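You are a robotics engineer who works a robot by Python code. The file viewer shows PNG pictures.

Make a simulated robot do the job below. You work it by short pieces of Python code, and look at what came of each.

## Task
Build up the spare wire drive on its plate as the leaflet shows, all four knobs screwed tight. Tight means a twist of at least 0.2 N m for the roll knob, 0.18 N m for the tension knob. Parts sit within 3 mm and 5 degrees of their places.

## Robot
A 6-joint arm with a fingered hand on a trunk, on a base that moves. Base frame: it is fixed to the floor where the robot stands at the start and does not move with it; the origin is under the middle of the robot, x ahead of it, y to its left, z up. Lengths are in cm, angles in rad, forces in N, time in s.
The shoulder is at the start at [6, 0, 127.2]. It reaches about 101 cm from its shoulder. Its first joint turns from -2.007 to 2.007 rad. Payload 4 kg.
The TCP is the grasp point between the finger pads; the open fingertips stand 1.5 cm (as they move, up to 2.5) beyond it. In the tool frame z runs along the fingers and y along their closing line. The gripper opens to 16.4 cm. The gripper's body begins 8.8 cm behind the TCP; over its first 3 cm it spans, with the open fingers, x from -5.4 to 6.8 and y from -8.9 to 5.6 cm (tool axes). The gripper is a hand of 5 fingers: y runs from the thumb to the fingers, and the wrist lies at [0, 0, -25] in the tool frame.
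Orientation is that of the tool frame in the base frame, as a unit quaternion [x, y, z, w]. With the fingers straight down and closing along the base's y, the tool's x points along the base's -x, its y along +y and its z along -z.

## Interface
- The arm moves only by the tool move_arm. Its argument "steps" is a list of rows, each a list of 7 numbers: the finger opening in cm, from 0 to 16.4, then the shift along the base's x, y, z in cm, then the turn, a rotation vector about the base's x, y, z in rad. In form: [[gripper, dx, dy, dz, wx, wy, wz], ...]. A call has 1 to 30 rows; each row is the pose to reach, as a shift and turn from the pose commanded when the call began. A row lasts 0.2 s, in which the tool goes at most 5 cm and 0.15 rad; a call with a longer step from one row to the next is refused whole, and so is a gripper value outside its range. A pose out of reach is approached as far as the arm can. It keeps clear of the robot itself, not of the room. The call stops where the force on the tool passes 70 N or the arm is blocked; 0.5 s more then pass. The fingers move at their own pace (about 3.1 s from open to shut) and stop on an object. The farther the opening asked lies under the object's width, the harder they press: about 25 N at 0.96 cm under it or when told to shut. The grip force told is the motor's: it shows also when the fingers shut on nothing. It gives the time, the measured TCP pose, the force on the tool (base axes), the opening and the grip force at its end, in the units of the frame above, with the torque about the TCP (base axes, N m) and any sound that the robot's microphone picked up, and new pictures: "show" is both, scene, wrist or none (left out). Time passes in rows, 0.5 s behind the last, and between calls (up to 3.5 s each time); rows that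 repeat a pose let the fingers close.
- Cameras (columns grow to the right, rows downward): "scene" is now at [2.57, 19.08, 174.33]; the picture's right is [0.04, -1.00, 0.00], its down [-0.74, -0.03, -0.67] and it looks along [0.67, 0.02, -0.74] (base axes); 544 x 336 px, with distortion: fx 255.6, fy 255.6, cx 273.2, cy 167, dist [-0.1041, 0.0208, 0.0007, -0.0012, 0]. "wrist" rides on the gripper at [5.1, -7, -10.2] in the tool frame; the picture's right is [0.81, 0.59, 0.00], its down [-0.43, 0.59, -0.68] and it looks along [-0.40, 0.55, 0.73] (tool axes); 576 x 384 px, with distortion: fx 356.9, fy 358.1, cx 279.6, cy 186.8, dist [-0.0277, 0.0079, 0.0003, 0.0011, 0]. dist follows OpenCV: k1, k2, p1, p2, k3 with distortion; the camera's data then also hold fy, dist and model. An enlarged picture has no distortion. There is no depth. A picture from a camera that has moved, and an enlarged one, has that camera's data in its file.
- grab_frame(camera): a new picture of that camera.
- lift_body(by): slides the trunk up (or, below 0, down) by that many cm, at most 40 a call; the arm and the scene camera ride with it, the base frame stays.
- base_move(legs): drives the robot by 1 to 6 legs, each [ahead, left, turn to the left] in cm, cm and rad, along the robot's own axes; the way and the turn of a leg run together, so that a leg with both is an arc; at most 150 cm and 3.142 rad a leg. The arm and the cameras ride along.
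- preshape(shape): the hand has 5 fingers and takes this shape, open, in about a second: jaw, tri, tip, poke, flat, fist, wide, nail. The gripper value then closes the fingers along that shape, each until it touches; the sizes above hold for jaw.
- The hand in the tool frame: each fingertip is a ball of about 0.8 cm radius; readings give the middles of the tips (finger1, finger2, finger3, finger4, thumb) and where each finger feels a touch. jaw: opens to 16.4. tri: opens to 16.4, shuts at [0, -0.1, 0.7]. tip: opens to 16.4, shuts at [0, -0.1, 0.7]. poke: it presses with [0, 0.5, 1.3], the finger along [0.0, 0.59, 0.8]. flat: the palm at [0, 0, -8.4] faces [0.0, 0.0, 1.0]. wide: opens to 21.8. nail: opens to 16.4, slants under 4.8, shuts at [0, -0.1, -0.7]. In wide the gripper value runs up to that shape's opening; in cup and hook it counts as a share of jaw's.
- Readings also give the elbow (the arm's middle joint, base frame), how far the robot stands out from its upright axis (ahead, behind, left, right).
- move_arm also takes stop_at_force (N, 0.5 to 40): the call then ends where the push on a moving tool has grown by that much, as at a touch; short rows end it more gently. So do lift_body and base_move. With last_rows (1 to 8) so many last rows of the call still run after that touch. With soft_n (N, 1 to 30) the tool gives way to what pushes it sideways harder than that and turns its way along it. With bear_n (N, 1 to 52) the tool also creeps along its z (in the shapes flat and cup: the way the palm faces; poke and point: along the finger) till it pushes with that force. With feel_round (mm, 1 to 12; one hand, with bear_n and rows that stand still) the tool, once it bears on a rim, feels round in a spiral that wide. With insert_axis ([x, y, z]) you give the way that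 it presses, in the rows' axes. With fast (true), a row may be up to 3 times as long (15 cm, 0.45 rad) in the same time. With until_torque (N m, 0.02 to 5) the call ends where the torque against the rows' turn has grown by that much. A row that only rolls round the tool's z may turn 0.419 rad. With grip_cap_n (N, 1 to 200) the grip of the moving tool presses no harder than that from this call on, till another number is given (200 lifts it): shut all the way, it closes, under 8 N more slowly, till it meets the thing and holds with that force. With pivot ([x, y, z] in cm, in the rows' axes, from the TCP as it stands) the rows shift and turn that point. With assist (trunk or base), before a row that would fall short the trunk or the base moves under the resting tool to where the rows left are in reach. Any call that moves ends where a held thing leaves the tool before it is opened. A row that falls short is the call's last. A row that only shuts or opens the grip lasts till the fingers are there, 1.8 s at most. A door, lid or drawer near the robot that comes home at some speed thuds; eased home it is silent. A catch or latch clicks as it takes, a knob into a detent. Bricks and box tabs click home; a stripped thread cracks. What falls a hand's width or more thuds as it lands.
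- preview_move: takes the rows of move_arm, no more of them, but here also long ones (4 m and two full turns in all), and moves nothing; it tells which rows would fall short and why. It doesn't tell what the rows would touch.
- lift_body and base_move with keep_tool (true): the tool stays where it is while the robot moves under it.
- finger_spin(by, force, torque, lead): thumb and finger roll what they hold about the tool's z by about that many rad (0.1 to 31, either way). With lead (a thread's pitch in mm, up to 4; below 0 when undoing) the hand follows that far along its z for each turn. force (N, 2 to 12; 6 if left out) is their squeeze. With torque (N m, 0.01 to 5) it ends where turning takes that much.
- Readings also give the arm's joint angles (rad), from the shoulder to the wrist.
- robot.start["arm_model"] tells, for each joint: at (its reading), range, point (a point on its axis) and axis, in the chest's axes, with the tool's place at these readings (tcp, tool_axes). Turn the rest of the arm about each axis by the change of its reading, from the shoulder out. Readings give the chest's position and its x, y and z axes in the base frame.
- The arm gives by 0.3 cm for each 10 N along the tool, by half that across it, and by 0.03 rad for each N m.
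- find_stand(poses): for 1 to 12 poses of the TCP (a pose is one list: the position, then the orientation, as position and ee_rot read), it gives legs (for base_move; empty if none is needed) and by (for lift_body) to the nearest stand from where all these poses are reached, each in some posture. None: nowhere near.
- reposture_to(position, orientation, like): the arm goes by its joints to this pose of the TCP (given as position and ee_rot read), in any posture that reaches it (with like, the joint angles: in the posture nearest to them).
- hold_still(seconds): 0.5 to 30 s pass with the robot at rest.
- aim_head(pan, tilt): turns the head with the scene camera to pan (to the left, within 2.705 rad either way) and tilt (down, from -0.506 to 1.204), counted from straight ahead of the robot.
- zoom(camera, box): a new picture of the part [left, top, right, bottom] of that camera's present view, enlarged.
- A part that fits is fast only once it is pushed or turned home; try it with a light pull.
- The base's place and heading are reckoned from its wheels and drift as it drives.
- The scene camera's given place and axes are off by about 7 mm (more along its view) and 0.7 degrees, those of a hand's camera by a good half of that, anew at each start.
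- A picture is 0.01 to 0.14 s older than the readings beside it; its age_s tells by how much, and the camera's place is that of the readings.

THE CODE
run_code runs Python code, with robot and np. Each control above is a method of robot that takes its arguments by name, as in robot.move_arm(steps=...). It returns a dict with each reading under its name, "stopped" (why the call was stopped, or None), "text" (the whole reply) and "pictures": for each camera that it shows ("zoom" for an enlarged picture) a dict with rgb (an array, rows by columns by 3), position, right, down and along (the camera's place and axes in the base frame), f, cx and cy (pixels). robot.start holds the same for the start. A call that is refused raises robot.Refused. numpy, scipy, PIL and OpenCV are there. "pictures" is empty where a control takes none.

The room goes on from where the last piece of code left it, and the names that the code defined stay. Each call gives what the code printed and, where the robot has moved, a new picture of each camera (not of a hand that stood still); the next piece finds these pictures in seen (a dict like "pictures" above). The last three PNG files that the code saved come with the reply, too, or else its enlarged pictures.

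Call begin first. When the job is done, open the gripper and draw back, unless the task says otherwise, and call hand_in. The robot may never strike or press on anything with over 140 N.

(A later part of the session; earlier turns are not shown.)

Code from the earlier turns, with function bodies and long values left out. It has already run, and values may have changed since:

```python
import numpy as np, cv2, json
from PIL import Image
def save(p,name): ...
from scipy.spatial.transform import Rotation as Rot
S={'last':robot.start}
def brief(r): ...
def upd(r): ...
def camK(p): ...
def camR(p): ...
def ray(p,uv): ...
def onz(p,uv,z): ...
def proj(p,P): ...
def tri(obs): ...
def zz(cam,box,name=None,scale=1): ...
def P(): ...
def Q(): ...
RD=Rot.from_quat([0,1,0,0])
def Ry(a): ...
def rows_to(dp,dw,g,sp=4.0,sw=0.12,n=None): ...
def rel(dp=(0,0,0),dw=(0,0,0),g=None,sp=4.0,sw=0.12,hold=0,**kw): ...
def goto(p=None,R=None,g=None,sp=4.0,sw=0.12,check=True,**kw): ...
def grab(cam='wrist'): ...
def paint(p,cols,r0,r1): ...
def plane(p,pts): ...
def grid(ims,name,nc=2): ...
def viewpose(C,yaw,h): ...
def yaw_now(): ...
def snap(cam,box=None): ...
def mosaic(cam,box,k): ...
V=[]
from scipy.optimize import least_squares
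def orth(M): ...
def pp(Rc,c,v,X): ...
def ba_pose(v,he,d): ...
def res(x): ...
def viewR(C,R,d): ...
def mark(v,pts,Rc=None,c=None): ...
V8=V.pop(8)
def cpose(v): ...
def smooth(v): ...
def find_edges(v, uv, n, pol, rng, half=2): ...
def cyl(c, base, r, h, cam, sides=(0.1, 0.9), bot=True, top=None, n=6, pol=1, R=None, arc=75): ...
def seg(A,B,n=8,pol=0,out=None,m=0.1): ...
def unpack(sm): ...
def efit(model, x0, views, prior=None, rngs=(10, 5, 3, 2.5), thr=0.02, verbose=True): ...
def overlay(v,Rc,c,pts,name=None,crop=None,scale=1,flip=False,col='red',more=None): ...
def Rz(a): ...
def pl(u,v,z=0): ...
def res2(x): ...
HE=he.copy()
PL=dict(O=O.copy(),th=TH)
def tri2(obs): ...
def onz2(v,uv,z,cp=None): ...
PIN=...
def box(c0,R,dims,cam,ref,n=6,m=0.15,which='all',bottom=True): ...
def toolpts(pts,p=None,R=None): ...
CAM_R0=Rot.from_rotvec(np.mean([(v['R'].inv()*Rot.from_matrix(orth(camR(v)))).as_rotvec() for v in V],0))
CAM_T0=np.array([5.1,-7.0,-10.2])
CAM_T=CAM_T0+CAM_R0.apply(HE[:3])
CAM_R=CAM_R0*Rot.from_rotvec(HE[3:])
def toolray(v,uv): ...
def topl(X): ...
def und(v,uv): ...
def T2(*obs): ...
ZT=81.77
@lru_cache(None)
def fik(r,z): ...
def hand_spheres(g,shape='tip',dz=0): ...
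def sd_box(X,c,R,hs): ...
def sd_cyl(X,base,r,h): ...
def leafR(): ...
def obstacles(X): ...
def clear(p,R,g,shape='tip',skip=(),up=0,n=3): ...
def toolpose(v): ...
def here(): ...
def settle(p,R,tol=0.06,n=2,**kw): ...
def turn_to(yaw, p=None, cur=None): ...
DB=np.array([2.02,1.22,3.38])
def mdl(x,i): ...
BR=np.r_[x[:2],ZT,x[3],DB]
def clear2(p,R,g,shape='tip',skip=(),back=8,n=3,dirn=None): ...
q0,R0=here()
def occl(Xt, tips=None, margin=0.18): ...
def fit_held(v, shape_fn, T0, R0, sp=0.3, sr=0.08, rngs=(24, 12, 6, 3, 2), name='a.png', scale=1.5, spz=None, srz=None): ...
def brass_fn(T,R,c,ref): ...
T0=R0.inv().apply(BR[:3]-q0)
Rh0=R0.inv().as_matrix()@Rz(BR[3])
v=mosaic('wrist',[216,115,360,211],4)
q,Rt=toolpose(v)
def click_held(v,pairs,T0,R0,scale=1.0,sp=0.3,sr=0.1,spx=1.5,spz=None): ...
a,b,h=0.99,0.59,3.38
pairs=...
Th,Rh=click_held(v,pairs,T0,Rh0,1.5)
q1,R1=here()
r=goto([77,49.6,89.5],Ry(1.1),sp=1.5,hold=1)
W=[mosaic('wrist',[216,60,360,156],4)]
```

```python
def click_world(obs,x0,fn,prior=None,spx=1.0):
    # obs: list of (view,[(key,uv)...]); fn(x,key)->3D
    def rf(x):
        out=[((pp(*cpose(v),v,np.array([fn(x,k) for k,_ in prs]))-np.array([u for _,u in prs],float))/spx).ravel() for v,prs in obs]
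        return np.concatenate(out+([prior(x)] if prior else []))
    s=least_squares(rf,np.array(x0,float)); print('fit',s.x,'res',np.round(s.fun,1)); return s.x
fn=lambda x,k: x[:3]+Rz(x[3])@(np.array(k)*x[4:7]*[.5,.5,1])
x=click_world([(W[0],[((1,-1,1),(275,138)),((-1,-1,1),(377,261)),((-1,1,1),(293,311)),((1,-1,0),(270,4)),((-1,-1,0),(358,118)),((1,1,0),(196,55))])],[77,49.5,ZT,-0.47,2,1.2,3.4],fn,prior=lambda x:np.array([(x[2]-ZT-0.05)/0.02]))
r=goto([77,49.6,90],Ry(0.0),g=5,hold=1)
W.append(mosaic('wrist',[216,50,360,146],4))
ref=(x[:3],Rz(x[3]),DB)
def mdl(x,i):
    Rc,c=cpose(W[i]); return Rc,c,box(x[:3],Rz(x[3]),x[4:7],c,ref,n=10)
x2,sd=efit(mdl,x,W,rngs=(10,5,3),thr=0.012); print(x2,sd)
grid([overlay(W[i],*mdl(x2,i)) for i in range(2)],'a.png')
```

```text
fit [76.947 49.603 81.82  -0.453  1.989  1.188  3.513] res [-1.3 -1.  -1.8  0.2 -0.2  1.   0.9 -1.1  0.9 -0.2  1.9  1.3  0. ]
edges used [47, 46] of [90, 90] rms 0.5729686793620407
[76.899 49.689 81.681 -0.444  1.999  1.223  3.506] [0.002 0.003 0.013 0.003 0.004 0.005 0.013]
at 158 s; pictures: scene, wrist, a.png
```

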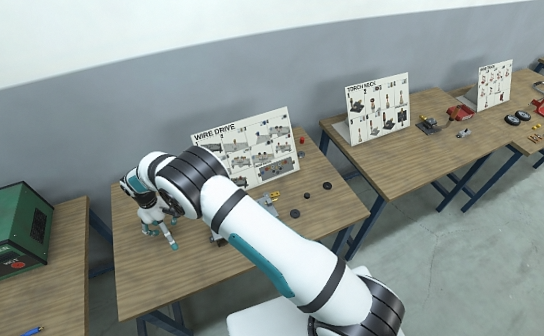

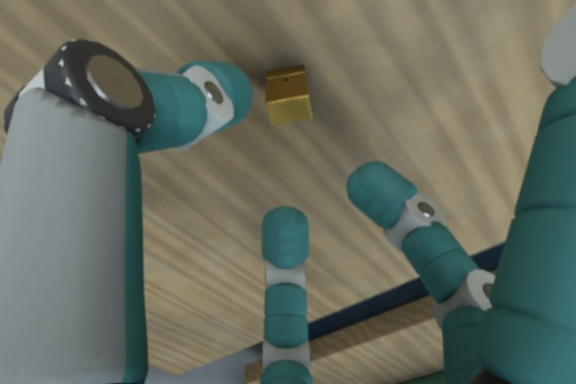

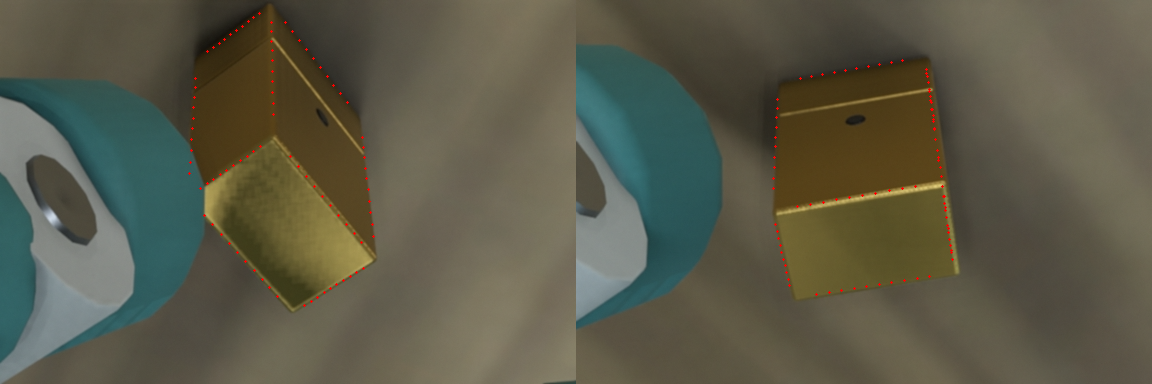

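```python
BR=np.r_[76.91,49.68,ZT,-0.445]; DB=np.array([2.0,1.21,3.44])
yb=BR[3]-np.pi/2
r=turn_to(yb,[BR[0],BR[1],90]); r=rel(g=3.4,hold=1)
v=mosaic('wrist',[216,50,360,146],4); W=[v]
ref=(BR[:3],Rz(BR[3]),DB)
def mdl(x,i):
    Rc,c=cpose(W[i]); return Rc,c,box(np.r_[x[:2],ZT],Rz(x[2]),DB,c,ref,n=10)
x2,sd=efit(mdl,BR[[0,1,3]],W,rngs=(12,6,3),thr=0.012); print(x2,sd); overlay(v,*mdl(x2,0),'a.png')
assert np.linalg.norm(x2[:2]-BR[:2])<0.3
pg=np.r_[(x2[:2]+BR[:2])/2,ZT+3.4]; yb=(x2[2]+BR[3])/2-np.pi/2
r=goto(pg,Ry(yb),stop_at_force=3,sp=1); settle(pg,Ry(yb),n=1)
r=rel(g=1.0,hold=5,grip_cap_n=12); print(r['width'],r['gripper_force'],r['fingertips'],r['touch'])
q0,R0=here()
r=rel([0,0,3.0],sp=0.8,hold=1); brief(r); print(r['fingertips'],r['touch'])
v=mosaic('wrist',[216,100,360,228],4); save(v,'b.png')
```

```text
edges used [50] of [90] rms 0.49607395299759
[76.788 49.73  -0.422] [0.002 0.003 0.005]
at [76.701 49.633 85.035] err [-0.148 -0.072 -0.135] [-0.    -0.001  0.001]
1.79 10.9 [[9.07, -2.92, 0.45], [0.98, 1.38, 0.7], [-0.95, 1.41, 0.61], [-9.4, -3.08, 0.31], [-0.09, -1.65, 0.61]] [None, [0.64, 1.05, 0.59], [-0.59, 1.04, 0.65], None, [0.03, -1.04, 0.58]]
{'stopped': None, 'time_s': 170.0, 'position': [76.75, 49.77, 87.96], 'ee_rot': [0.842, 0.539, 0.0, 0.001], 'force': [-0.5, -0.2, -0.4], 'wrist_torque': [0.04, -0.05, -0.03], 'width': 1.79, 'gripper_force': 11.8, 'joint angles': [-0.641, 1.145, 0.0, 1.182, 0.002, 0.812, 1.07]}
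[[8.91, -2.88, 0.5], [1.05, 1.28, 0.67], [-0.95, 1.41, 0.61], [-8.91, -2.89, 0.5], [0.0, -1.48, 0.64]] [None, [0.57, 1.02, 0.68], [-0.59, 1.0, 0.55], None, [-0.05, -1.01, 0.61]]
at 170 s; pictures: scene, wrist, a.png, b.png
```

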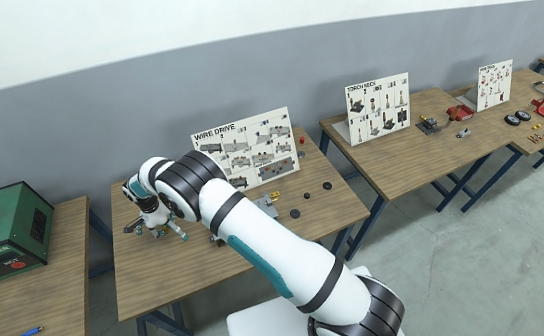

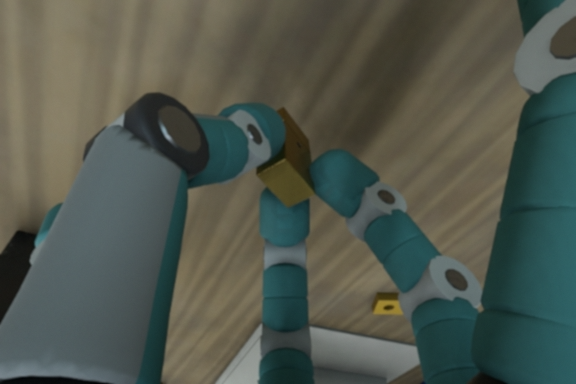

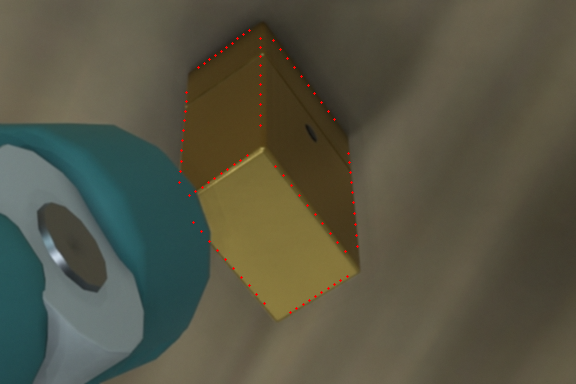

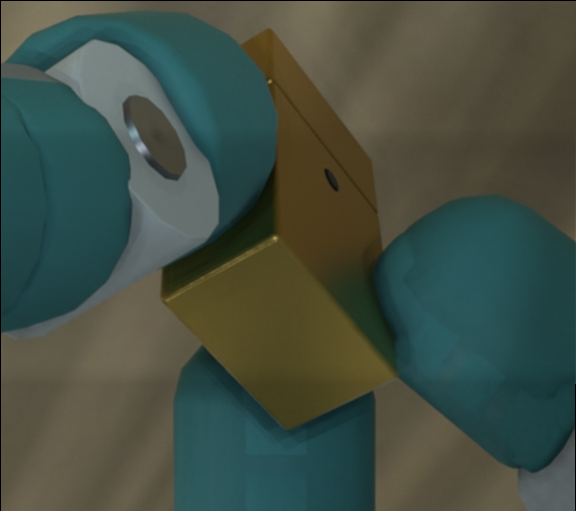

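```python
T0=R0.inv().apply(np.r_[pg[:2],ZT]-q0); Rh0=R0.inv().as_matrix()@Rz(yb+np.pi/2); print(T0,Rh0[:,0])
# block x is along tool +y here; thumb side is block -x
a,b,h=0.985,0.59,3.43
sy=np.sign(Rh0[0,1])
pairs=[((-a,sy*b,h),(275,238)),((a,sy*b,h),(397,379)),((a,-sy*b,h),(287,430)),((-a,-sy*b,h),(162,300)),((-a,sy*b,0.02),(270,28)),((a,sy*b,0.02),(371,159))]
Th,Rh=click_held(v,pairs,T0,Rh0,1.0,spz=0.04)
print(Th,Rot.from_matrix(Rh@Rh0.T).as_rotvec())
Th2,Rh2=fit_held(v,brass_fn,Th,Rh,sp=0.1,spz=0.03,sr=0.03,rngs=(5,3))
def hand_for(Tw,Rw,Th,Rh):
    R=Rot.from_matrix(Rw@Rh.T); return np.array(Tw)-R.apply(Th),R
p,R=hand_for(pl(1.928,0,2.4),Rz(PL['th']),Th,Rh); print(p,R.as_quat())
r=goto([76,48,100]); r=goto(p+[0,0,4],R); r=goto(p,R,sp=1,hold=1); brief(r)
```

```text
[0.058 0.002 3.323] [-0.002  1.     0.   ]
dx [-0.071 -0.016 -0.214  0.014  0.01   0.019] sd [0.016 0.023 0.031 0.004 0.004 0.006] res [-0.605  3.54  -4.627 -3.87   0.99  -5.688  3.162 -0.091  1.151  3.766
 -0.03   0.309]
[-0.012 -0.014  3.109] [0.014 0.01  0.019]
edges used [37] of [64] rms 0.6528085686818528
held dx [-0.002  0.012 -0.039 -0.017  0.005  0.007] sd [0.009 0.022 0.026 0.003 0.003 0.003]
[71.718 20.934 96.031] [0.666 0.746 0.001 0.009]
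{'stopped': None, 'time_s': 174.5, 'position': [71.7, 20.81, 96.0], 'ee_rot': [0.665, 0.747, 0.0, 0.01], 'force': [-0.3, 0.3, -2.0], 'wrist_torque': [0.0, 0.02, 0.01], 'width': 1.79, 'gripper_force': 12.1, 'joint angles': [-0.227, 0.63, 0.0, 1.957, -0.028, 0.541, 0.133]}
at 175 s; pictures: scene, wrist, a.png
```

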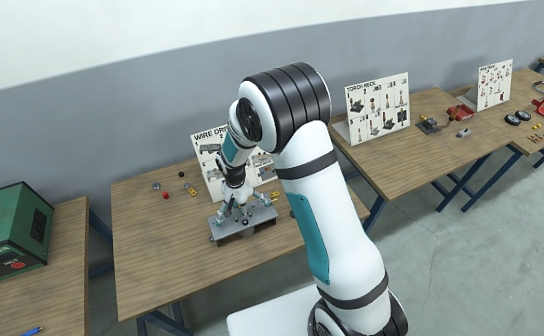

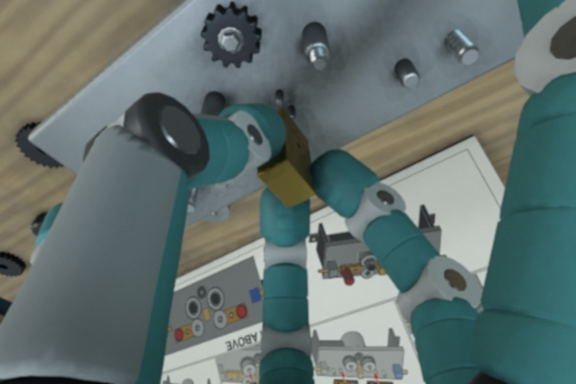

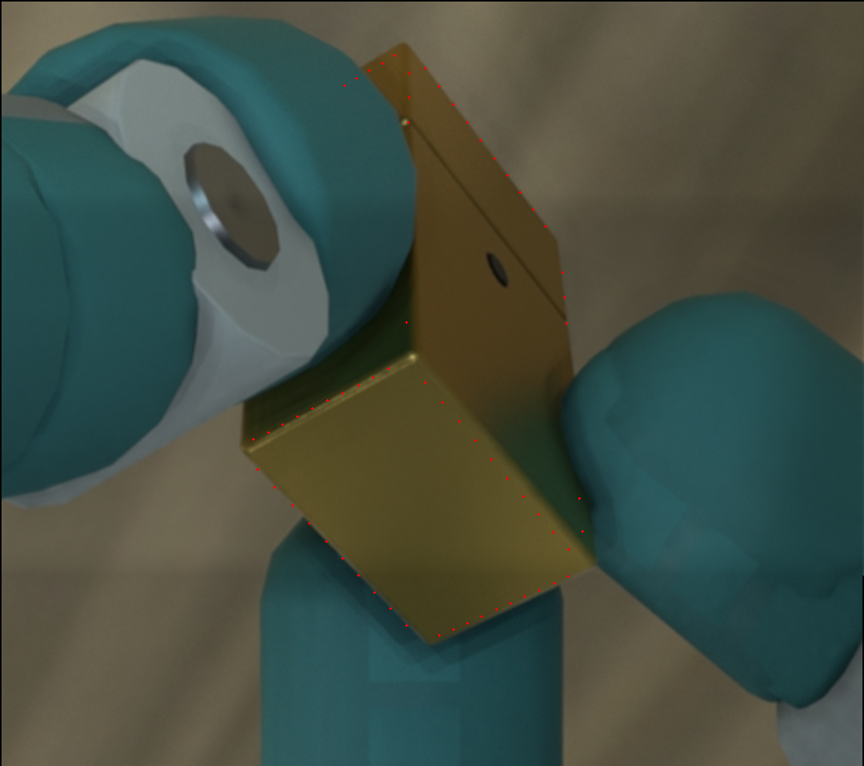

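```python
PINSPEC=dict(shL=(.5,1.6),shR=(.5,1.6),pL=(.4,.9),pR=(.4,.9),c1=(.195,.6),c2=(.195,.6),b1=(.195,.6),b2=(.195,.6))
def locate(v,pins,extra=None,hide=None,rngs=(12,6,3,2),name=None,scale=1,more=None,sr=0.002,sp=0.15):
    Rc0,c0=cpose(v); pt,Rt=toolpose(v)
    def build(c):
        sm=[]
        for k in pins: sm+=cyl(None,pl(*PIN[k]),*PINSPEC[k],c,n=8)
        if extra: sm+=extra(c)
        return sm
    sm0=build(c0); Xs=np.array([s[0] for s in sm0]); vis=~occl(Rt.inv().apply(Xs-pt),v['last']['fingertips'],0.1)
    if hide is not None: vis&=~hide(pp(Rc0,c0,v,Xs))
    sm0=[s for s,k in zip(sm0,vis) if k]; piv=pt
    def pose(x):
        dR=Rot.from_rotvec(x[3:]).as_matrix(); return dR@Rc0,piv+dR@(c0-piv)+x[:3]
    x,sd=efit(lambda x,i:(*pose(x),sm0),np.zeros(6),[v],prior=lambda x:np.r_[x[:3]/sp,x[3:]/sr],rngs=rngs)
    print('locate dx',x,'sd',sd); Rc,c=pose(x); v['cp']=(Rc,c); Rt=Rot.from_matrix(Rc)*CAM_R.inv(); pt=c-Rt.apply(CAM_T); v['tp']=(pt,Rt)
    if name: overlay(v,Rc,c,sm0,name,scale=scale,more=more(pt,Rt) if more else None)
    return pt,Rt
def hull_hide(v,pts_tool,pad=8):
    u=pp(CAM_R.as_matrix(),CAM_T,v,np.array(pts_tool)).astype(np.float32); hl=cv2.convexHull(u)
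    return lambda uv: np.array([cv2.pointPolygonTest(hl,(float(a),float(b)),True)>-pad for a,b in uv])
def corners(T,R,D): return np.array([T+R@(np.array([i*.5,j*.5,k])*D) for i in(1,-1) for j in(1,-1) for k in(0,1)])
def report(pt,Rt,Th,Rh,tgt):
    q=topl(pt+Rt.apply(Th)); rv=Rot.from_matrix(Rz(-PL['th'])@Rt.as_matrix()@Rh).as_rotvec(); print('part at (plate axes)',q,'off',q[:2]-tgt,'rot',rv); return q,rv
v=mosaic('wrist',[195,0,480,215],4)
pt,Rt=locate(v,['shL','shR','pL','c1','c2'],hide=hull_hide(v,corners(Th,Rh,DB)),name='a.png',scale=1.1,more=lambda pt,Rt:[(pt+Rt.apply(corners(Th,Rh,DB)),'yellow')])
report(pt,Rt,Th,Rh,[1.928,0]); print(v['f'])
```

```text
edges used [68] of [105] rms 0.3398983244980003
locate dx [ 0.259 -0.133 -0.129 -0.001  0.001 -0.002] sd [0.009 0.006 0.008 0.001 0.002 0.001]
part at (plate axes) [ 2.036 -0.102  2.275] off [ 0.108 -0.102] rot [-0.001 -0.001  0.002]
1414.177777777778
at 175 s; pictures: a.png
```

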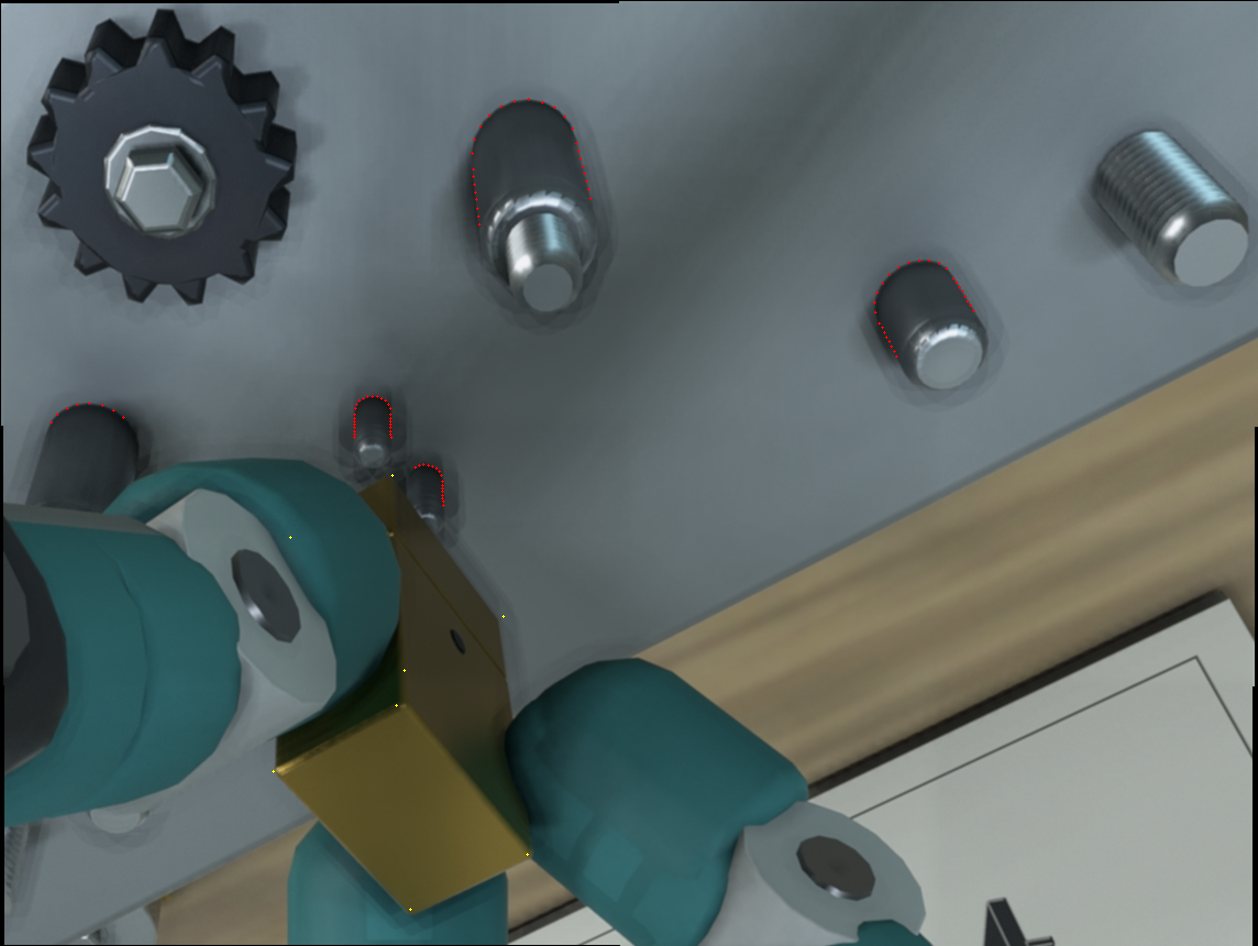

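```python
VN=[v]; vd=cpose(v)[0][:,2]; p00=P()
for d in (3,7,13):
    r=goto(p00-vd*d+[0,0,0.0],hold=2)
    s_=snap('wrist'); u=pp(*cpose(s_),s_,np.array([pl(*PIN[k]) for k in('shL','shR','pL','c1','c2')]))
    v=mosaic('wrist',[u[:,0].min()-18,u[:,1].min()-15,u[:,0].max()+18,u[:,1].max()+25],4); VN.append(v)
    pt,Rt=locate(v,['shL','shR','pL','c1','c2'],hide=hull_hide(v,corners(Th,Rh,DB)),name='a.png',sp=0.3)
    print(d,'cam-reading',toolpose(v)[0]-P(),'vision-reading',pt-P(),'along',(pt-toolpose(v)[0])@vd)
```

```text
edges used [32] of [58] rms 0.2019212209280778
locate dx [ 0.145 -0.103  0.008 -0.    -0.    -0.   ] sd [0.016 0.015 0.024 0.002 0.002 0.001]
3 cam-reading [-0.039  0.023 -0.003] vision-reading [ 0.106 -0.08   0.005] along 0.11613988559261108
edges used [41] of [54] rms 0.1578330396498901
locate dx [ 0.033 -0.072 -0.053  0.    -0.    -0.001] sd [0.021 0.022 0.03  0.002 0.002 0.001]
7 cam-reading [0.142 0.191 0.076] vision-reading [0.176 0.119 0.022] along 0.08313843781363875
edges used [47] of [54] rms 0.1731735635142658
locate dx [-0.003  0.043  0.032 -0.     0.    -0.   ] sd [0.031 0.034 0.041 0.002 0.002 0.001]
13 cam-reading [0.098 0.075 0.086] vision-reading [0.095 0.118 0.118] along -0.039348956696650866
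at 177 s; pictures: scene, wrist, a.png
```

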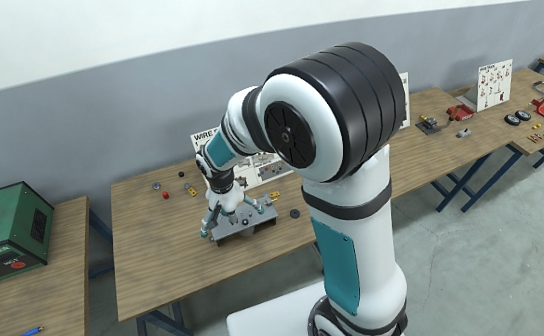

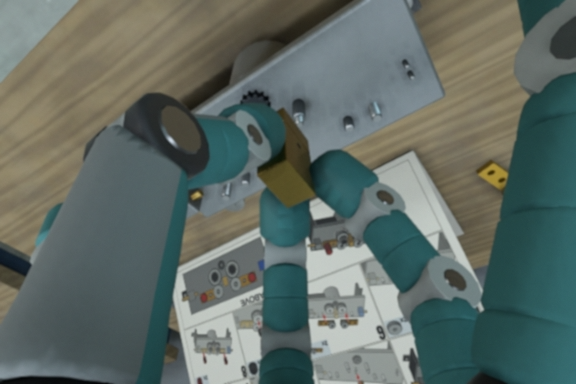

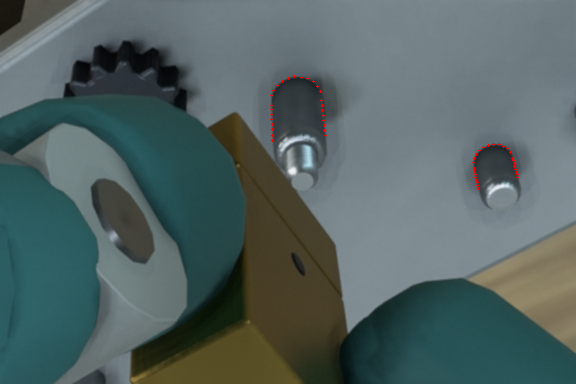

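```python
def pin_view(keys,k=3,pad=20):
    s_=snap('wrist'); u=pp(*cpose(s_),s_,np.array([pl(*PIN[q],z) for q in keys for z in(0,1.6)])); 
    return mosaic('wrist',[max(u[:,0].min()-pad,190),u[:,1].min()-pad,min(u[:,0].max()+pad,490),u[:,1].max()+pad],k)
ALL=['shL','shR','pL','pR','c1','c2','b1','b2']
for yaw,tgt in [(-1.48,(0,0,17)),(-0.6,(-1,-2,7.2)),(0.5,(1.5,-2,7.2)),(-2.5,(3,1,7.2)),(-3.6,(2,0,7.2)),(-0.85,(-8,-12,18)),(-0.85,(-8,6,18))]:
    r=goto(P()*[1,1,0]+[0,0,max(P()[2],99)]); r=turn_to(yaw,pl(tgt[0],tgt[1],max(tgt[2],8.5))); r=goto(pl(*tgt),Ry(yaw),hold=2)
    VN.append(pin_view(ALL))
grid([v['rgb'] for v in VN[4:]],'a.png',2)
```

```text
at 207 s; pictures: scene, wrist
```

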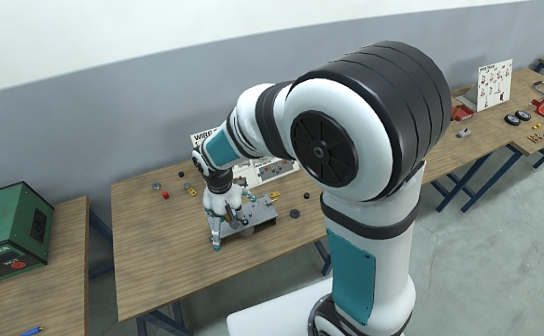

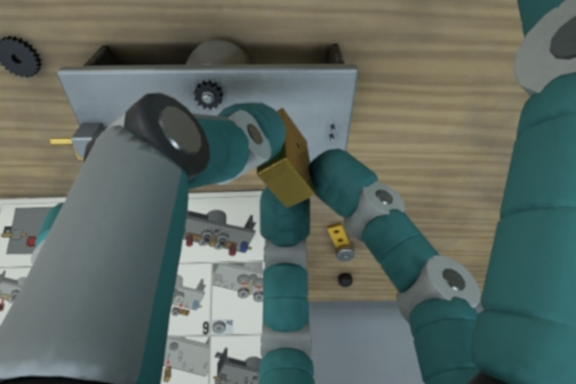

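```python
ims=[]
def hid(v): return hull_hide(v,corners(Th,Rh,DB))
for v in VN[4:]:
    locate(v,ALL,hide=hid(v),name='t.png',sp=0.3); im=Image.open('t.png'); im.thumbnail((520,400)); ims.append(np.array(im))
for v in V+[V8]:
    v['last']['fingertips']=[[11.1,-3.6,-.9],[5.3,7.3,.7],[-5.3,7.3,.7],[-11.1,-3.6,-.9],[0,-9,.7]]; locate(v,ALL,sp=0.3,rngs=(6,3,2))
grid(ims,'a.png',3)
```

```text
edges used [118] of [216] rms 0.15037725943042857
locate dx [ 0.139 -0.074  0.124 -0.001  0.    -0.001] sd [0.032 0.027 0.019 0.002 0.002 0.001]
edges used [51] of [67] rms 0.15542332950858642
locate dx [ 0.169  0.038 -0.039  0.     0.    -0.   ] sd [0.015 0.012 0.021 0.002 0.002 0.001]
edges used [80] of [111] rms 0.2504735531804399
locate dx [-0.108  0.105 -0.08   0.001  0.001  0.001] sd [0.013 0.006 0.016 0.001 0.002 0.   ]
edges used [59] of [156] rms 0.17572889591601143
locate dx [-0.035 -0.142 -0.058 -0.     0.    -0.001] sd [0.014 0.015 0.022 0.002 0.002 0.001]
edges used [105] of [194] rms 0.18607209425992147
locate dx [-0.011 -0.105 -0.043 -0.001 -0.001 -0.   ] sd [0.013 0.011 0.01  0.002 0.002 0.001]
edges used [137] of [152] rms 0.1769706827159371
locate dx [ 0.014 -0.287  0.046 -0.001  0.     0.   ] sd [0.036 0.027 0.037 0.001 0.002 0.001]
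edges used [50] of [54] rms 0.1435330080039247
locate dx [ 0.016 -0.03   0.107 -0.    -0.    -0.   ] sd [0.128 0.062 0.199 0.002 0.002 0.002]
edges used [191] of [216] rms 0.1744933458609035
locate dx [-0.032  0.055 -0.079  0.001  0.001  0.   ] sd [0.02  0.015 0.035 0.001 0.002 0.   ]
edges used [190] of [216] rms 0.16735781870661534
locate dx [ 0.046 -0.081 -0.039  0.     0.    -0.001] sd [0.023 0.01  0.029 0.001 0.002 0.001]
edges used [188] of [216] rms 0.1459885004828702
locate dx [ 0.053  0.004  0.067 -0.001 -0.    -0.   ] sd [0.022 0.015 0.023 0.001 0.002 0.001]
edges used [185] of [216] rms 0.1527830407784052
locate dx [ 0.126 -0.005 -0.007 -0.001  0.001 -0.001] sd [0.021 0.016 0.016 0.001 0.002 0.001]
edges used [130] of [216] rms 0.17470496611381683
locate dx [ 0.055  0.003  0.079 -0.001  0.     0.   ] sd [0.021 0.017 0.03  0.002 0.002 0.001]
edges used [126] of [162] rms 0.2658997655326862
locate dx [-0.045  0.026  0.017 -0.     0.     0.   ] sd [0.023 0.026 0.021 0.002 0.002 0.001]
edges used [186] of [216] rms 0.14154982148705936
locate dx [-0.1    0.024  0.078 -0.     0.    -0.001] sd [0.048 0.041 0.033 0.001 0.002 0.001]
edges used [185] of [216] rms 0.14126939289362106
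locate dx [-0.013  0.028 -0.145 -0.001  0.    -0.001] sd [0.026 0.019 0.019 0.001 0.002 0.   ]
edges used [197] of [216] rms 0.15357129633998937
locate dx [-0.092  0.007 -0.018 -0.001  0.    -0.   ] sd [0.021 0.018 0.02  0.001 0.002 0.001]
edges used [155] of [175] rms 0.18942069588982935
locate dx [-0.066 -0.035  0.075  0.001  0.    -0.002] sd [0.024 0.016 0.027 0.001 0.002 0.001]
at 207 s; pictures: t.png, a.png
```

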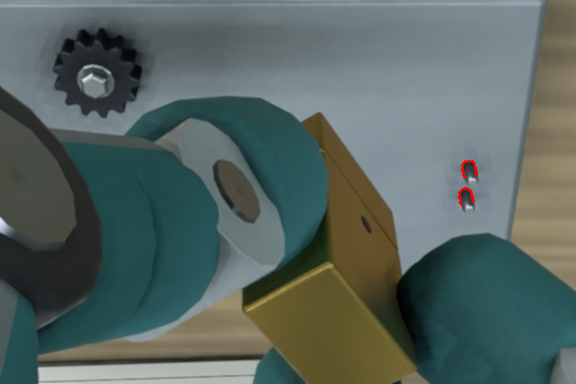

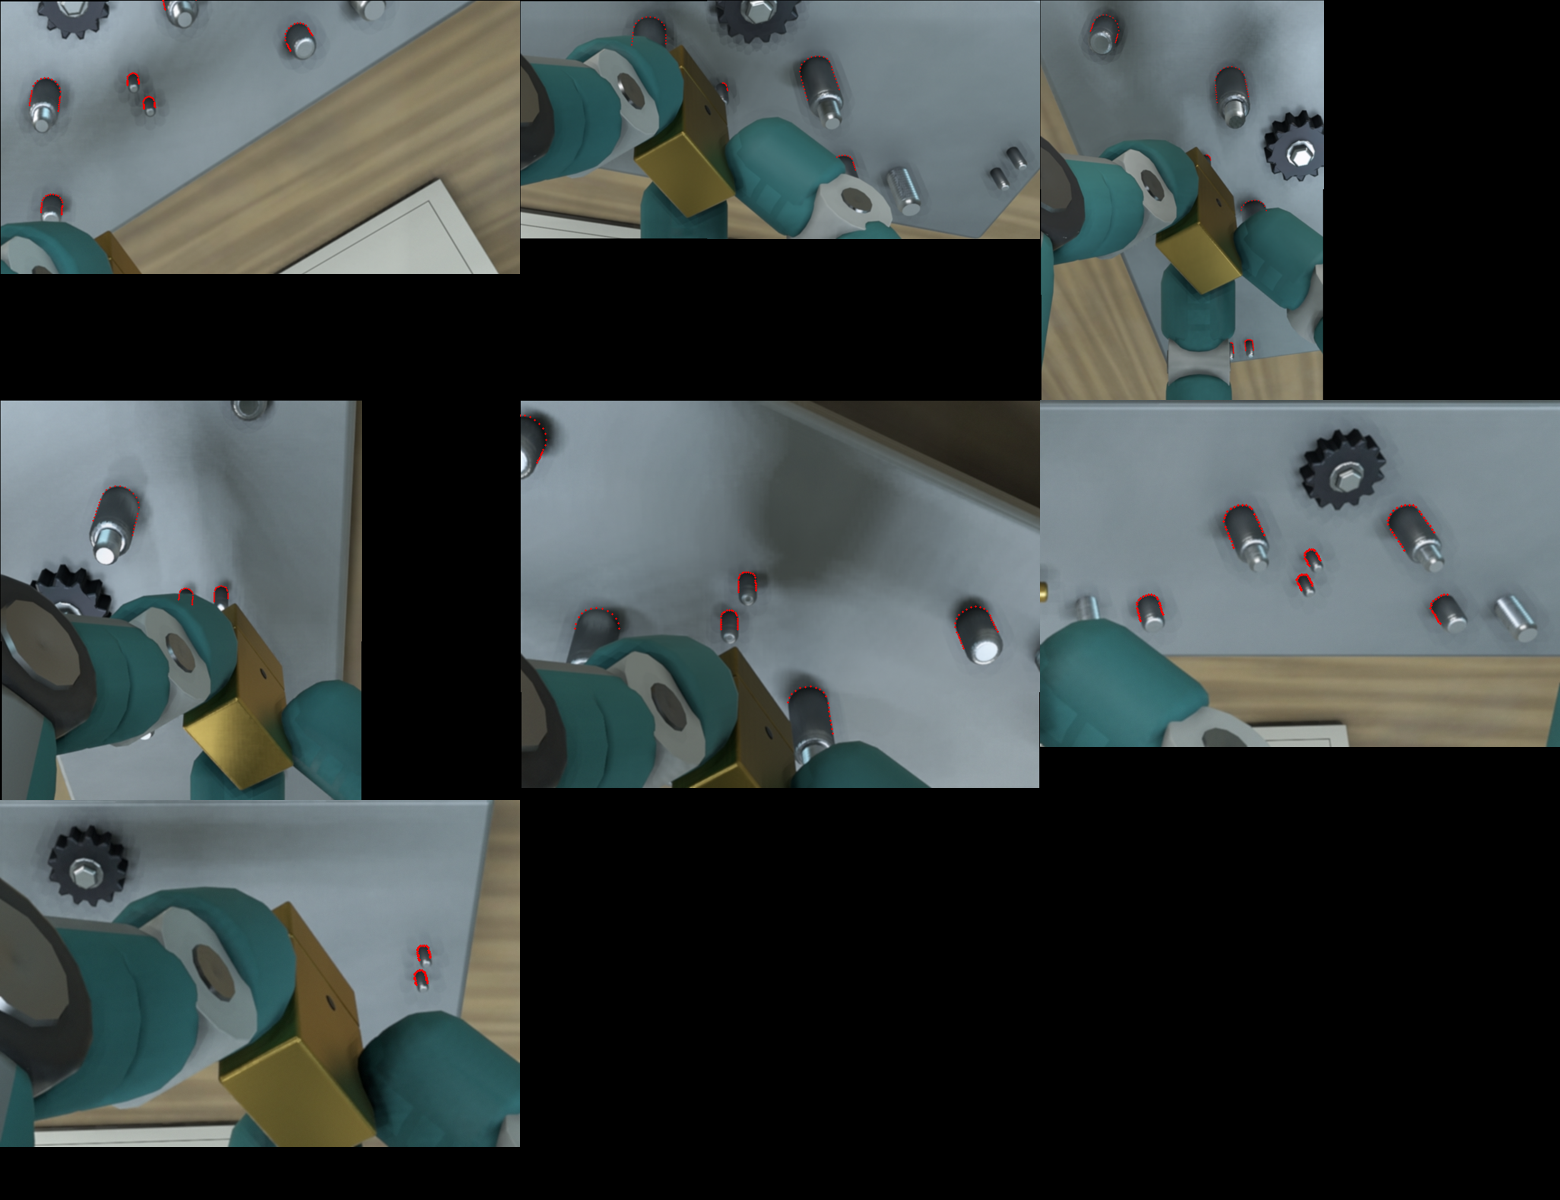

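```python
AV=V+[V8]+VN[:10]
cv_=np.array([topl(v['cp'][1]) for v in AV]); Rn=[orth(camR(v)) for v in AV]
cr1=np.array([v['position'] for v in AV]); cr2=np.array([v['tcp']+v['R'].apply(CAM_T0) for v in AV])
def reg(cr):
    def rf(x): return np.array([cr[i]+Rn[i]@x[:3]-(x[3:6]+x[6]*Rz(x[7])@cv_[i]) for i in range(len(AV))]).ravel()
    s=least_squares(rf,np.r_[HE[:3],PL['O'],1,PL['th']]); sg=s.fun.std(); print(s.x,'\n sd',sg*np.sqrt(np.diag(np.linalg.inv(s.jac.T@s.jac))),'rms',s.fun.reshape(-1,3).std(0)); return s
s1=reg(cr1); s2=reg(cr2); s3_=reg((cr1+cr2)/2); print(np.corrcoef(s1.fun,s2.fun)[0,1]); print(np.c_[s1.fun.reshape(-1,3),s2.fun.reshape(-1,3)])
```

```text
[-0.258 -0.188  0.522 69.845 20.713 90.536  0.986  0.09 ] 
 sd [0.04  0.083 0.095 0.017 0.017 0.126 0.002 0.003] rms [0.066 0.056 0.055]
[-0.256 -0.252  0.648 69.838 20.672 90.426  0.984  0.092] 
 sd [0.042 0.087 0.099 0.018 0.017 0.132 0.002 0.003] rms [0.065 0.062 0.058]
[-0.257 -0.22   0.585 69.842 20.692 90.481  0.985  0.091] 
 sd [0.027 0.056 0.064 0.011 0.011 0.085 0.001 0.002] rms [0.035 0.041 0.042]
-0.14122574766353593
[[ 0.017 -0.078  0.08  -0.068 -0.065 -0.068]
 [-0.036  0.046  0.031  0.054 -0.058 -0.028]
 [-0.036 -0.051 -0.071 -0.018  0.045 -0.064]
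 [-0.125 -0.054  0.01   0.089 -0.008  0.048]
 [-0.055 -0.062 -0.075  0.042 -0.027  0.111]
 [ 0.045 -0.08  -0.016 -0.04   0.07  -0.062]
 [ 0.011 -0.032  0.084  0.01  -0.025 -0.035]
 [ 0.022 -0.023  0.119  0.015 -0.065  0.081]
 [ 0.086  0.067  0.016  0.07  -0.008 -0.004]
 [ 0.082 -0.053 -0.079 -0.062  0.065  0.002]
 [-0.123  0.06   0.03   0.061 -0.033  0.014]
 [-0.018  0.059 -0.073  0.063  0.112 -0.053]
 [ 0.052  0.043  0.033 -0.07  -0.067 -0.03 ]
 [ 0.038 -0.045  0.007 -0.046 -0.031 -0.054]
 [-0.02   0.001 -0.056  0.079 -0.021 -0.041]
 [-0.063 -0.    -0.037  0.021 -0.048 -0.027]
 [ 0.1    0.033  0.015 -0.143 -0.032  0.046]
 [ 0.073  0.019 -0.014  0.02   0.151 -0.006]
 [-0.088  0.023 -0.032 -0.108  0.076  0.041]
 [ 0.036  0.128  0.028  0.031 -0.033  0.131]]
at 207 s; pictures: none, as the robot has not moved
```

```python
def rf(x): return np.array([(cr1[i]+cr2[i])/2+Rn[i]@x[:3]-(x[3:6]+0.984*Rz(x[6])@cv_[i]) for i in range(len(AV))]).ravel()
s=least_squares(rf,np.r_[HE[:3],PL['O'],PL['th']]); print(s.x)
HE[:3]=s.x[:3]; PL['O']=s.x[3:6].copy(); PL['th']=0.0912
CAM_T=CAM_T0+CAM_R0.apply(HE[:3]); print(CAM_T)
PIN={k:(u*0.984,v_*0.984) for k,(u,v_) in PIN.items()}; print(PIN)
PINSPEC={k:(r_*0.984,h_) for k,(r_,h_) in PINSPEC.items()}
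ZT=PL['O'][2]-8.75*0.984; print(ZT)
def here():
    v=snap('wrist'); p,Rt=toolpose(v); dR=(Q()*Rt.inv()).as_rotvec()
    return 0.5*p+0.5*P(), Rot.from_rotvec(dR/2)*Rt
DB=np.array([2.0,1.2,3.4])
r=turn_to(-1.48,pl(1.9,0,10)); r=goto(pl(1.9,0,5.2),R,sp=1,hold=2)
v=mosaic('wrist',[240,95,336,223],6); save(v,'b.png'); vh=v
```

```text
[-0.257 -0.212  0.597 69.843 20.69  90.496  0.091]
[ 4.746 -6.951 -9.617]
{'shL': (0.0, 2.706), 'shR': (0.0, -2.706), 'pL': (3.4538399999999996, 5.2073279999999995), 'pR': (3.4538399999999996, -5.2073279999999995), 'sL': (3.4489199999999998, 7.41444), 'sR': (3.4489199999999998, -7.41444), 'c1': (1.3972799999999999, 0.0), 'c2': (2.39604, 0.0), 'b1': (1.3972799999999999, 10.809239999999999), 'b2': (2.39604, 10.809239999999999)}
81.88622163056999
at 211 s; pictures: scene, wrist, b.png
```

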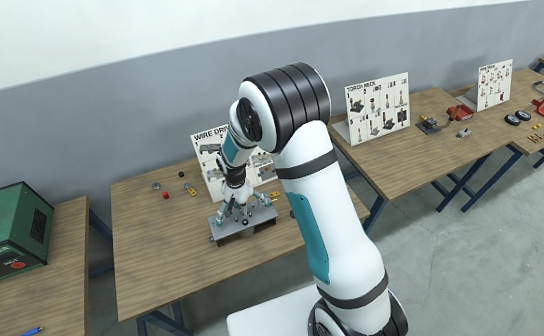

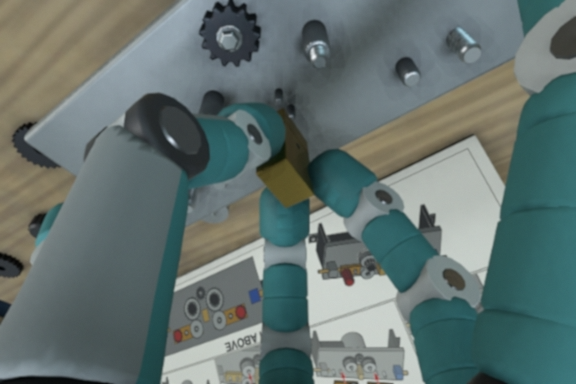

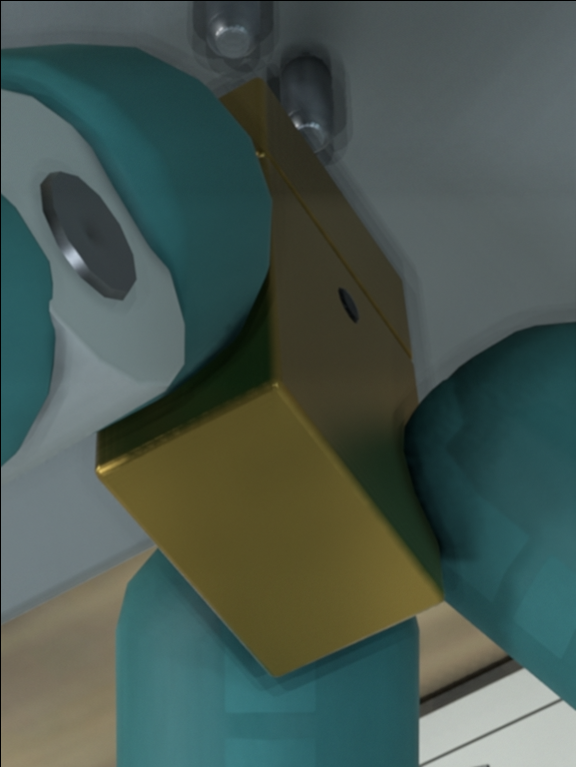

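```python
def line_held(v,items,T0,R0,scale=1.0,sp=0.3,sr=0.1,spx=1.0,spz=None):
    Rc=CAM_R.as_matrix()
    def pose(x): return T0+x[:3],Rot.from_rotvec(x[3:]).as_matrix()@R0
    def rf(x):
        T,R=pose(x); out=[]
        for A,B,us in items:
            a,b=pp(Rc,CAM_T,v,T+np.array([A,B],float)@R.T); t=(b-a)/np.linalg.norm(b-a)
            for u in us: u=(np.array(u)+0.5)/scale-0.5; out.append(((u-a)[0]*t[1]-(u-a)[1]*t[0])/spx)
        return np.r_[out,x[:3]/[sp,sp,spz or sp],x[3:]/sr]
    s=least_squares(rf,np.zeros(6)); print('dx',s.x,'sd',np.sqrt(np.diag(np.linalg.inv(s.jac.T@s.jac))),'res',np.round(s.fun[:-6]*spx,1)); return pose(s.x)
a,b,h=0.987,0.587,3.387; z0=0.013
A,B,Cc,Dd=(-a,sy*b,h),(a,sy*b,h),(a,-sy*b,h),(-a,-sy*b,h); lo=lambda q:(q[0],q[1],z0)
items=[(Dd,Cc,[(120,497),(250,653)]),(Cc,B,[(310,664),(420,614)]),(lo(A),lo(B),[(290,123),(385,254)]),(lo(A),lo(Dd),[(225,96),(250,82)]),(lo(B),B,[(405,300),(415,385)]),(lo(Dd),Dd,[(97,445)]),(A,Dd,[(150,443),(240,399)]),(A,B,[(320,443),(400,543)])]
T0=np.array([0,0,85.035-ZT]); print(T0)
Th,Rh=line_held(v,items,T0,Rh0,spz=0.1); print(Th,Rot.from_matrix(Rh@Rh0.T).as_rotvec())
def check_brass():
    v=mosaic('wrist',[195,0,430,140],4)
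    pt,Rt=locate(v,['shL','shR','pL','c1','c2'],hide=hull_hide(v,corners(Th,Rh,DB)),name='a.png',scale=1.2,more=lambda pt,Rt:[(pt+Rt.apply(corners(Th,Rh,DB)),'yellow')],sp=0.07)
    return pt,Rt,report(pt,Rt,Th,Rh,[1.897,0])
pt,Rt,_=check_brass()
```

```text
[0.    0.    3.149]
dx [-0.075 -0.005 -0.152 -0.01  -0.024  0.07 ] sd [0.008 0.012 0.019 0.002 0.002 0.004] res [ 1.  -2.9 -0.   0.6 -1.4  2.4  0.2  0.3 -0.1 -0.9 -0.3 -0.3  0.9 -0.3
  2.3]
[-0.075 -0.005  2.997] [-0.01  -0.024  0.07 ]
edges used [79] of [112] rms 0.38041082562037803
locate dx [-0.03  -0.047 -0.111  0.001  0.    -0.003] sd [0.01  0.006 0.008 0.001 0.002 0.001]
part at (plate axes) [ 1.982 -0.162  2.344] off [ 0.085 -0.162] rot [-0.032 -0.028 -0.049]
at 211 s; pictures: a.png
```

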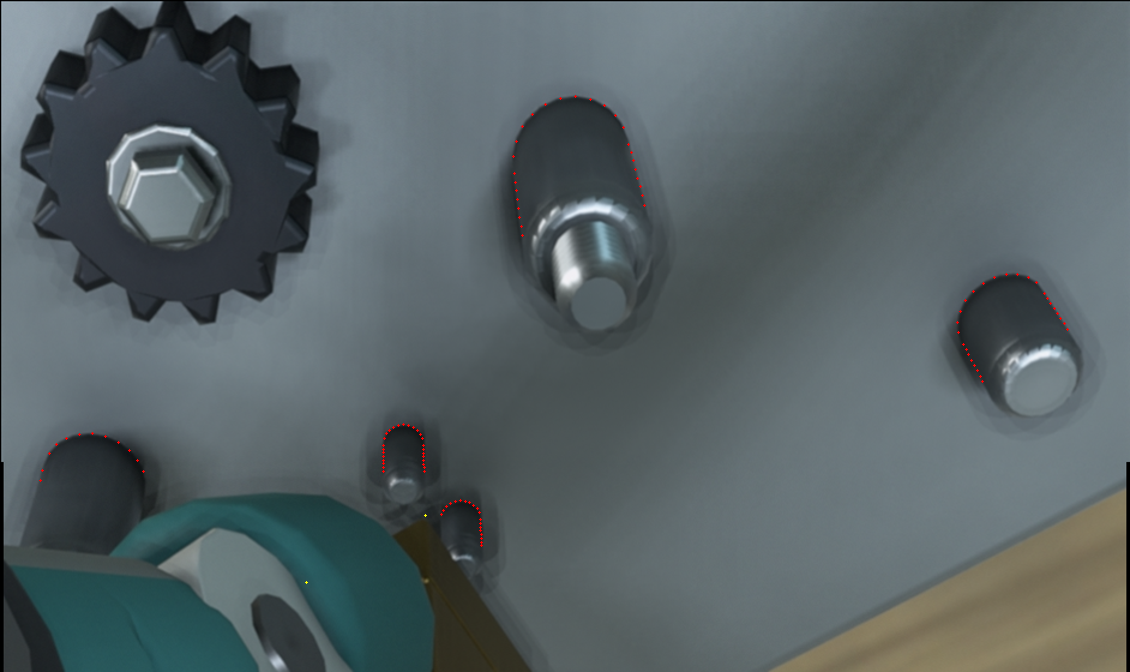

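```python
def correct(pt,Rt,Th,Rh,Tw,Rw,**kw):
    p,R=hand_for(Tw,Rw,Th,Rh); return rel(p-pt,(R*Rt.inv()).as_rotvec(),hold=1,**kw)
r=correct(pt,Rt,Th,Rh,pl(1.897,0,1.25),Rz(PL['th']),sp=0.6)
v=mosaic('wrist',[240,95,336,223],6)
DBe=np.array([1.974,1.174,3.387])
def brass_fn(T,R,c,ref): return box(T+R@[0,0,0.013],R,DBe-[0,0,0.013],c,(ref[0],ref[1],DBe),n=12,m=0.08,which='sil')
Th2,Rh2=fit_held(v,brass_fn,Th,Rh,sp=0.05,sr=0.03,spz=0.02,rngs=(8,4,3),name='b.png',scale=1.2)
pt,Rt,_=check_brass(); report(pt,Rt,Th2,Rh2,[1.897,0]);
```

```text
edges used [34] of [46] rms 0.41562050281016555
held dx [ 0.046 -0.028 -0.009  0.004  0.023  0.002] sd [0.006 0.008 0.018 0.004 0.002 0.004]
edges used [39] of [54] rms 0.2828148351335165
locate dx [ 0.139 -0.047  0.041  0.    -0.001 -0.002] sd [0.009 0.006 0.018 0.002 0.002 0.001]
part at (plate axes) [ 1.911 -0.014  1.075] off [ 0.014 -0.014] rot [-0.007  0.001  0.003]
part at (plate axes) [1.88  0.029 1.085] off [-0.017  0.029] rot [0.016 0.007 0.001]
at 212 s; pictures: scene, wrist, b.png, a.png
```

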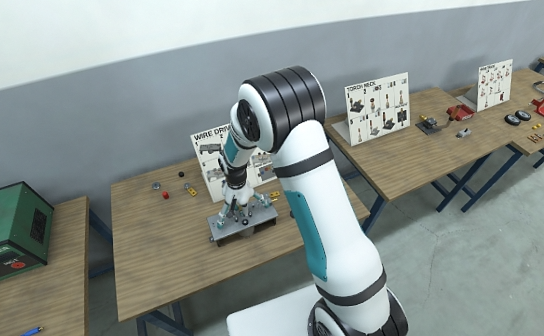

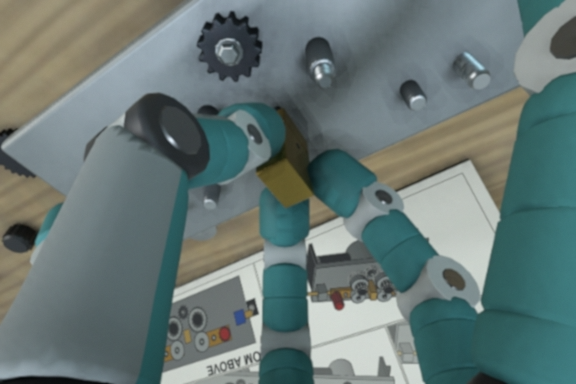

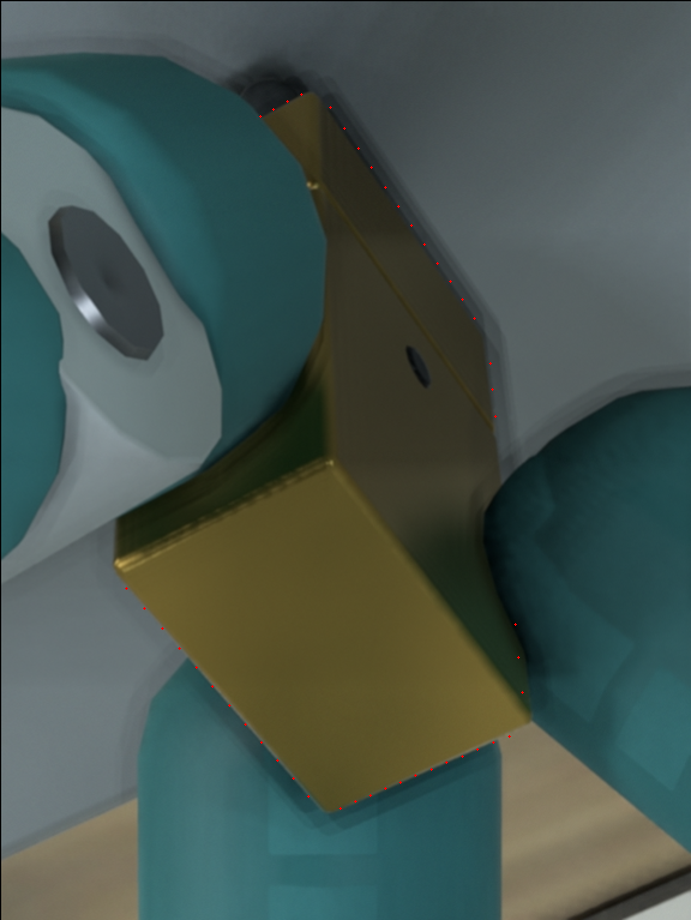

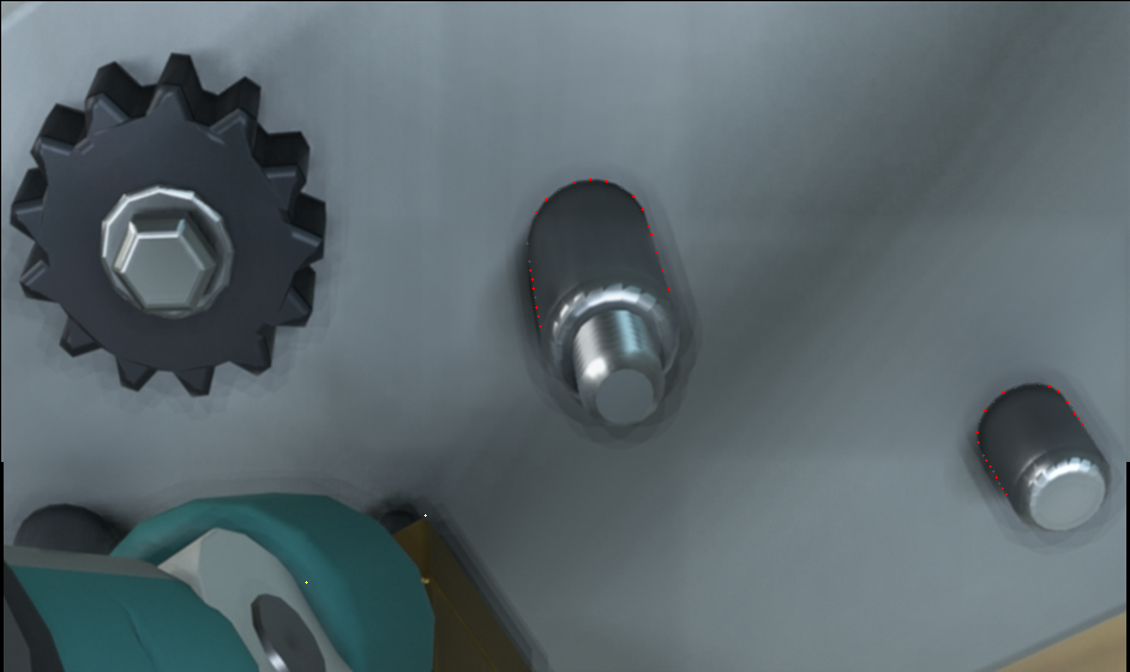

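```python
z_before=P()[2]
r=rel([0,0,-1.3],sp=0.07,stop_at_force=4); brief(r); print(z_before-P()[2])
pt,Rt,_=check_brass()
v=mosaic('wrist',[240,85,336,213],6); save(v,'b.png')
```

```text
STOPPED stopped in row 10: the force on the tool changed by as much as was asked; the commanded pose now lies on the row's line, as far along as the tool got
{'stopped': "stopped in row 10: the force on the tool changed by as much as was asked; the commanded pose now lies on the row's line, as far along as the tool got", 'time_s': 214.5, 'position': [71.76, 20.9, 94.27], 'ee_rot': [0.646, 0.763, 0.001, -0.009], 'force': [-1.2, -0.3, -0.3], 'wrist_torque': [0.02, 0.02, 0.03], 'width': 1.77, 'gripper_force': 12.0, 'joint angles': [-0.209, 0.684, 0.0, 1.92, 0.033, 0.548, 0.012]}
0.28000000000000114
edges used [36] of [54] rms 0.2862637857334761
locate dx [ 0.062 -0.076  0.05   0.    -0.001 -0.003] sd [0.009 0.005 0.019 0.002 0.002 0.001]
part at (plate axes) [ 1.994 -0.034  0.749] off [ 0.097 -0.034] rot [-0.006  0.003  0.003]
at 214 s; pictures: scene, wrist, a.png, b.png
```

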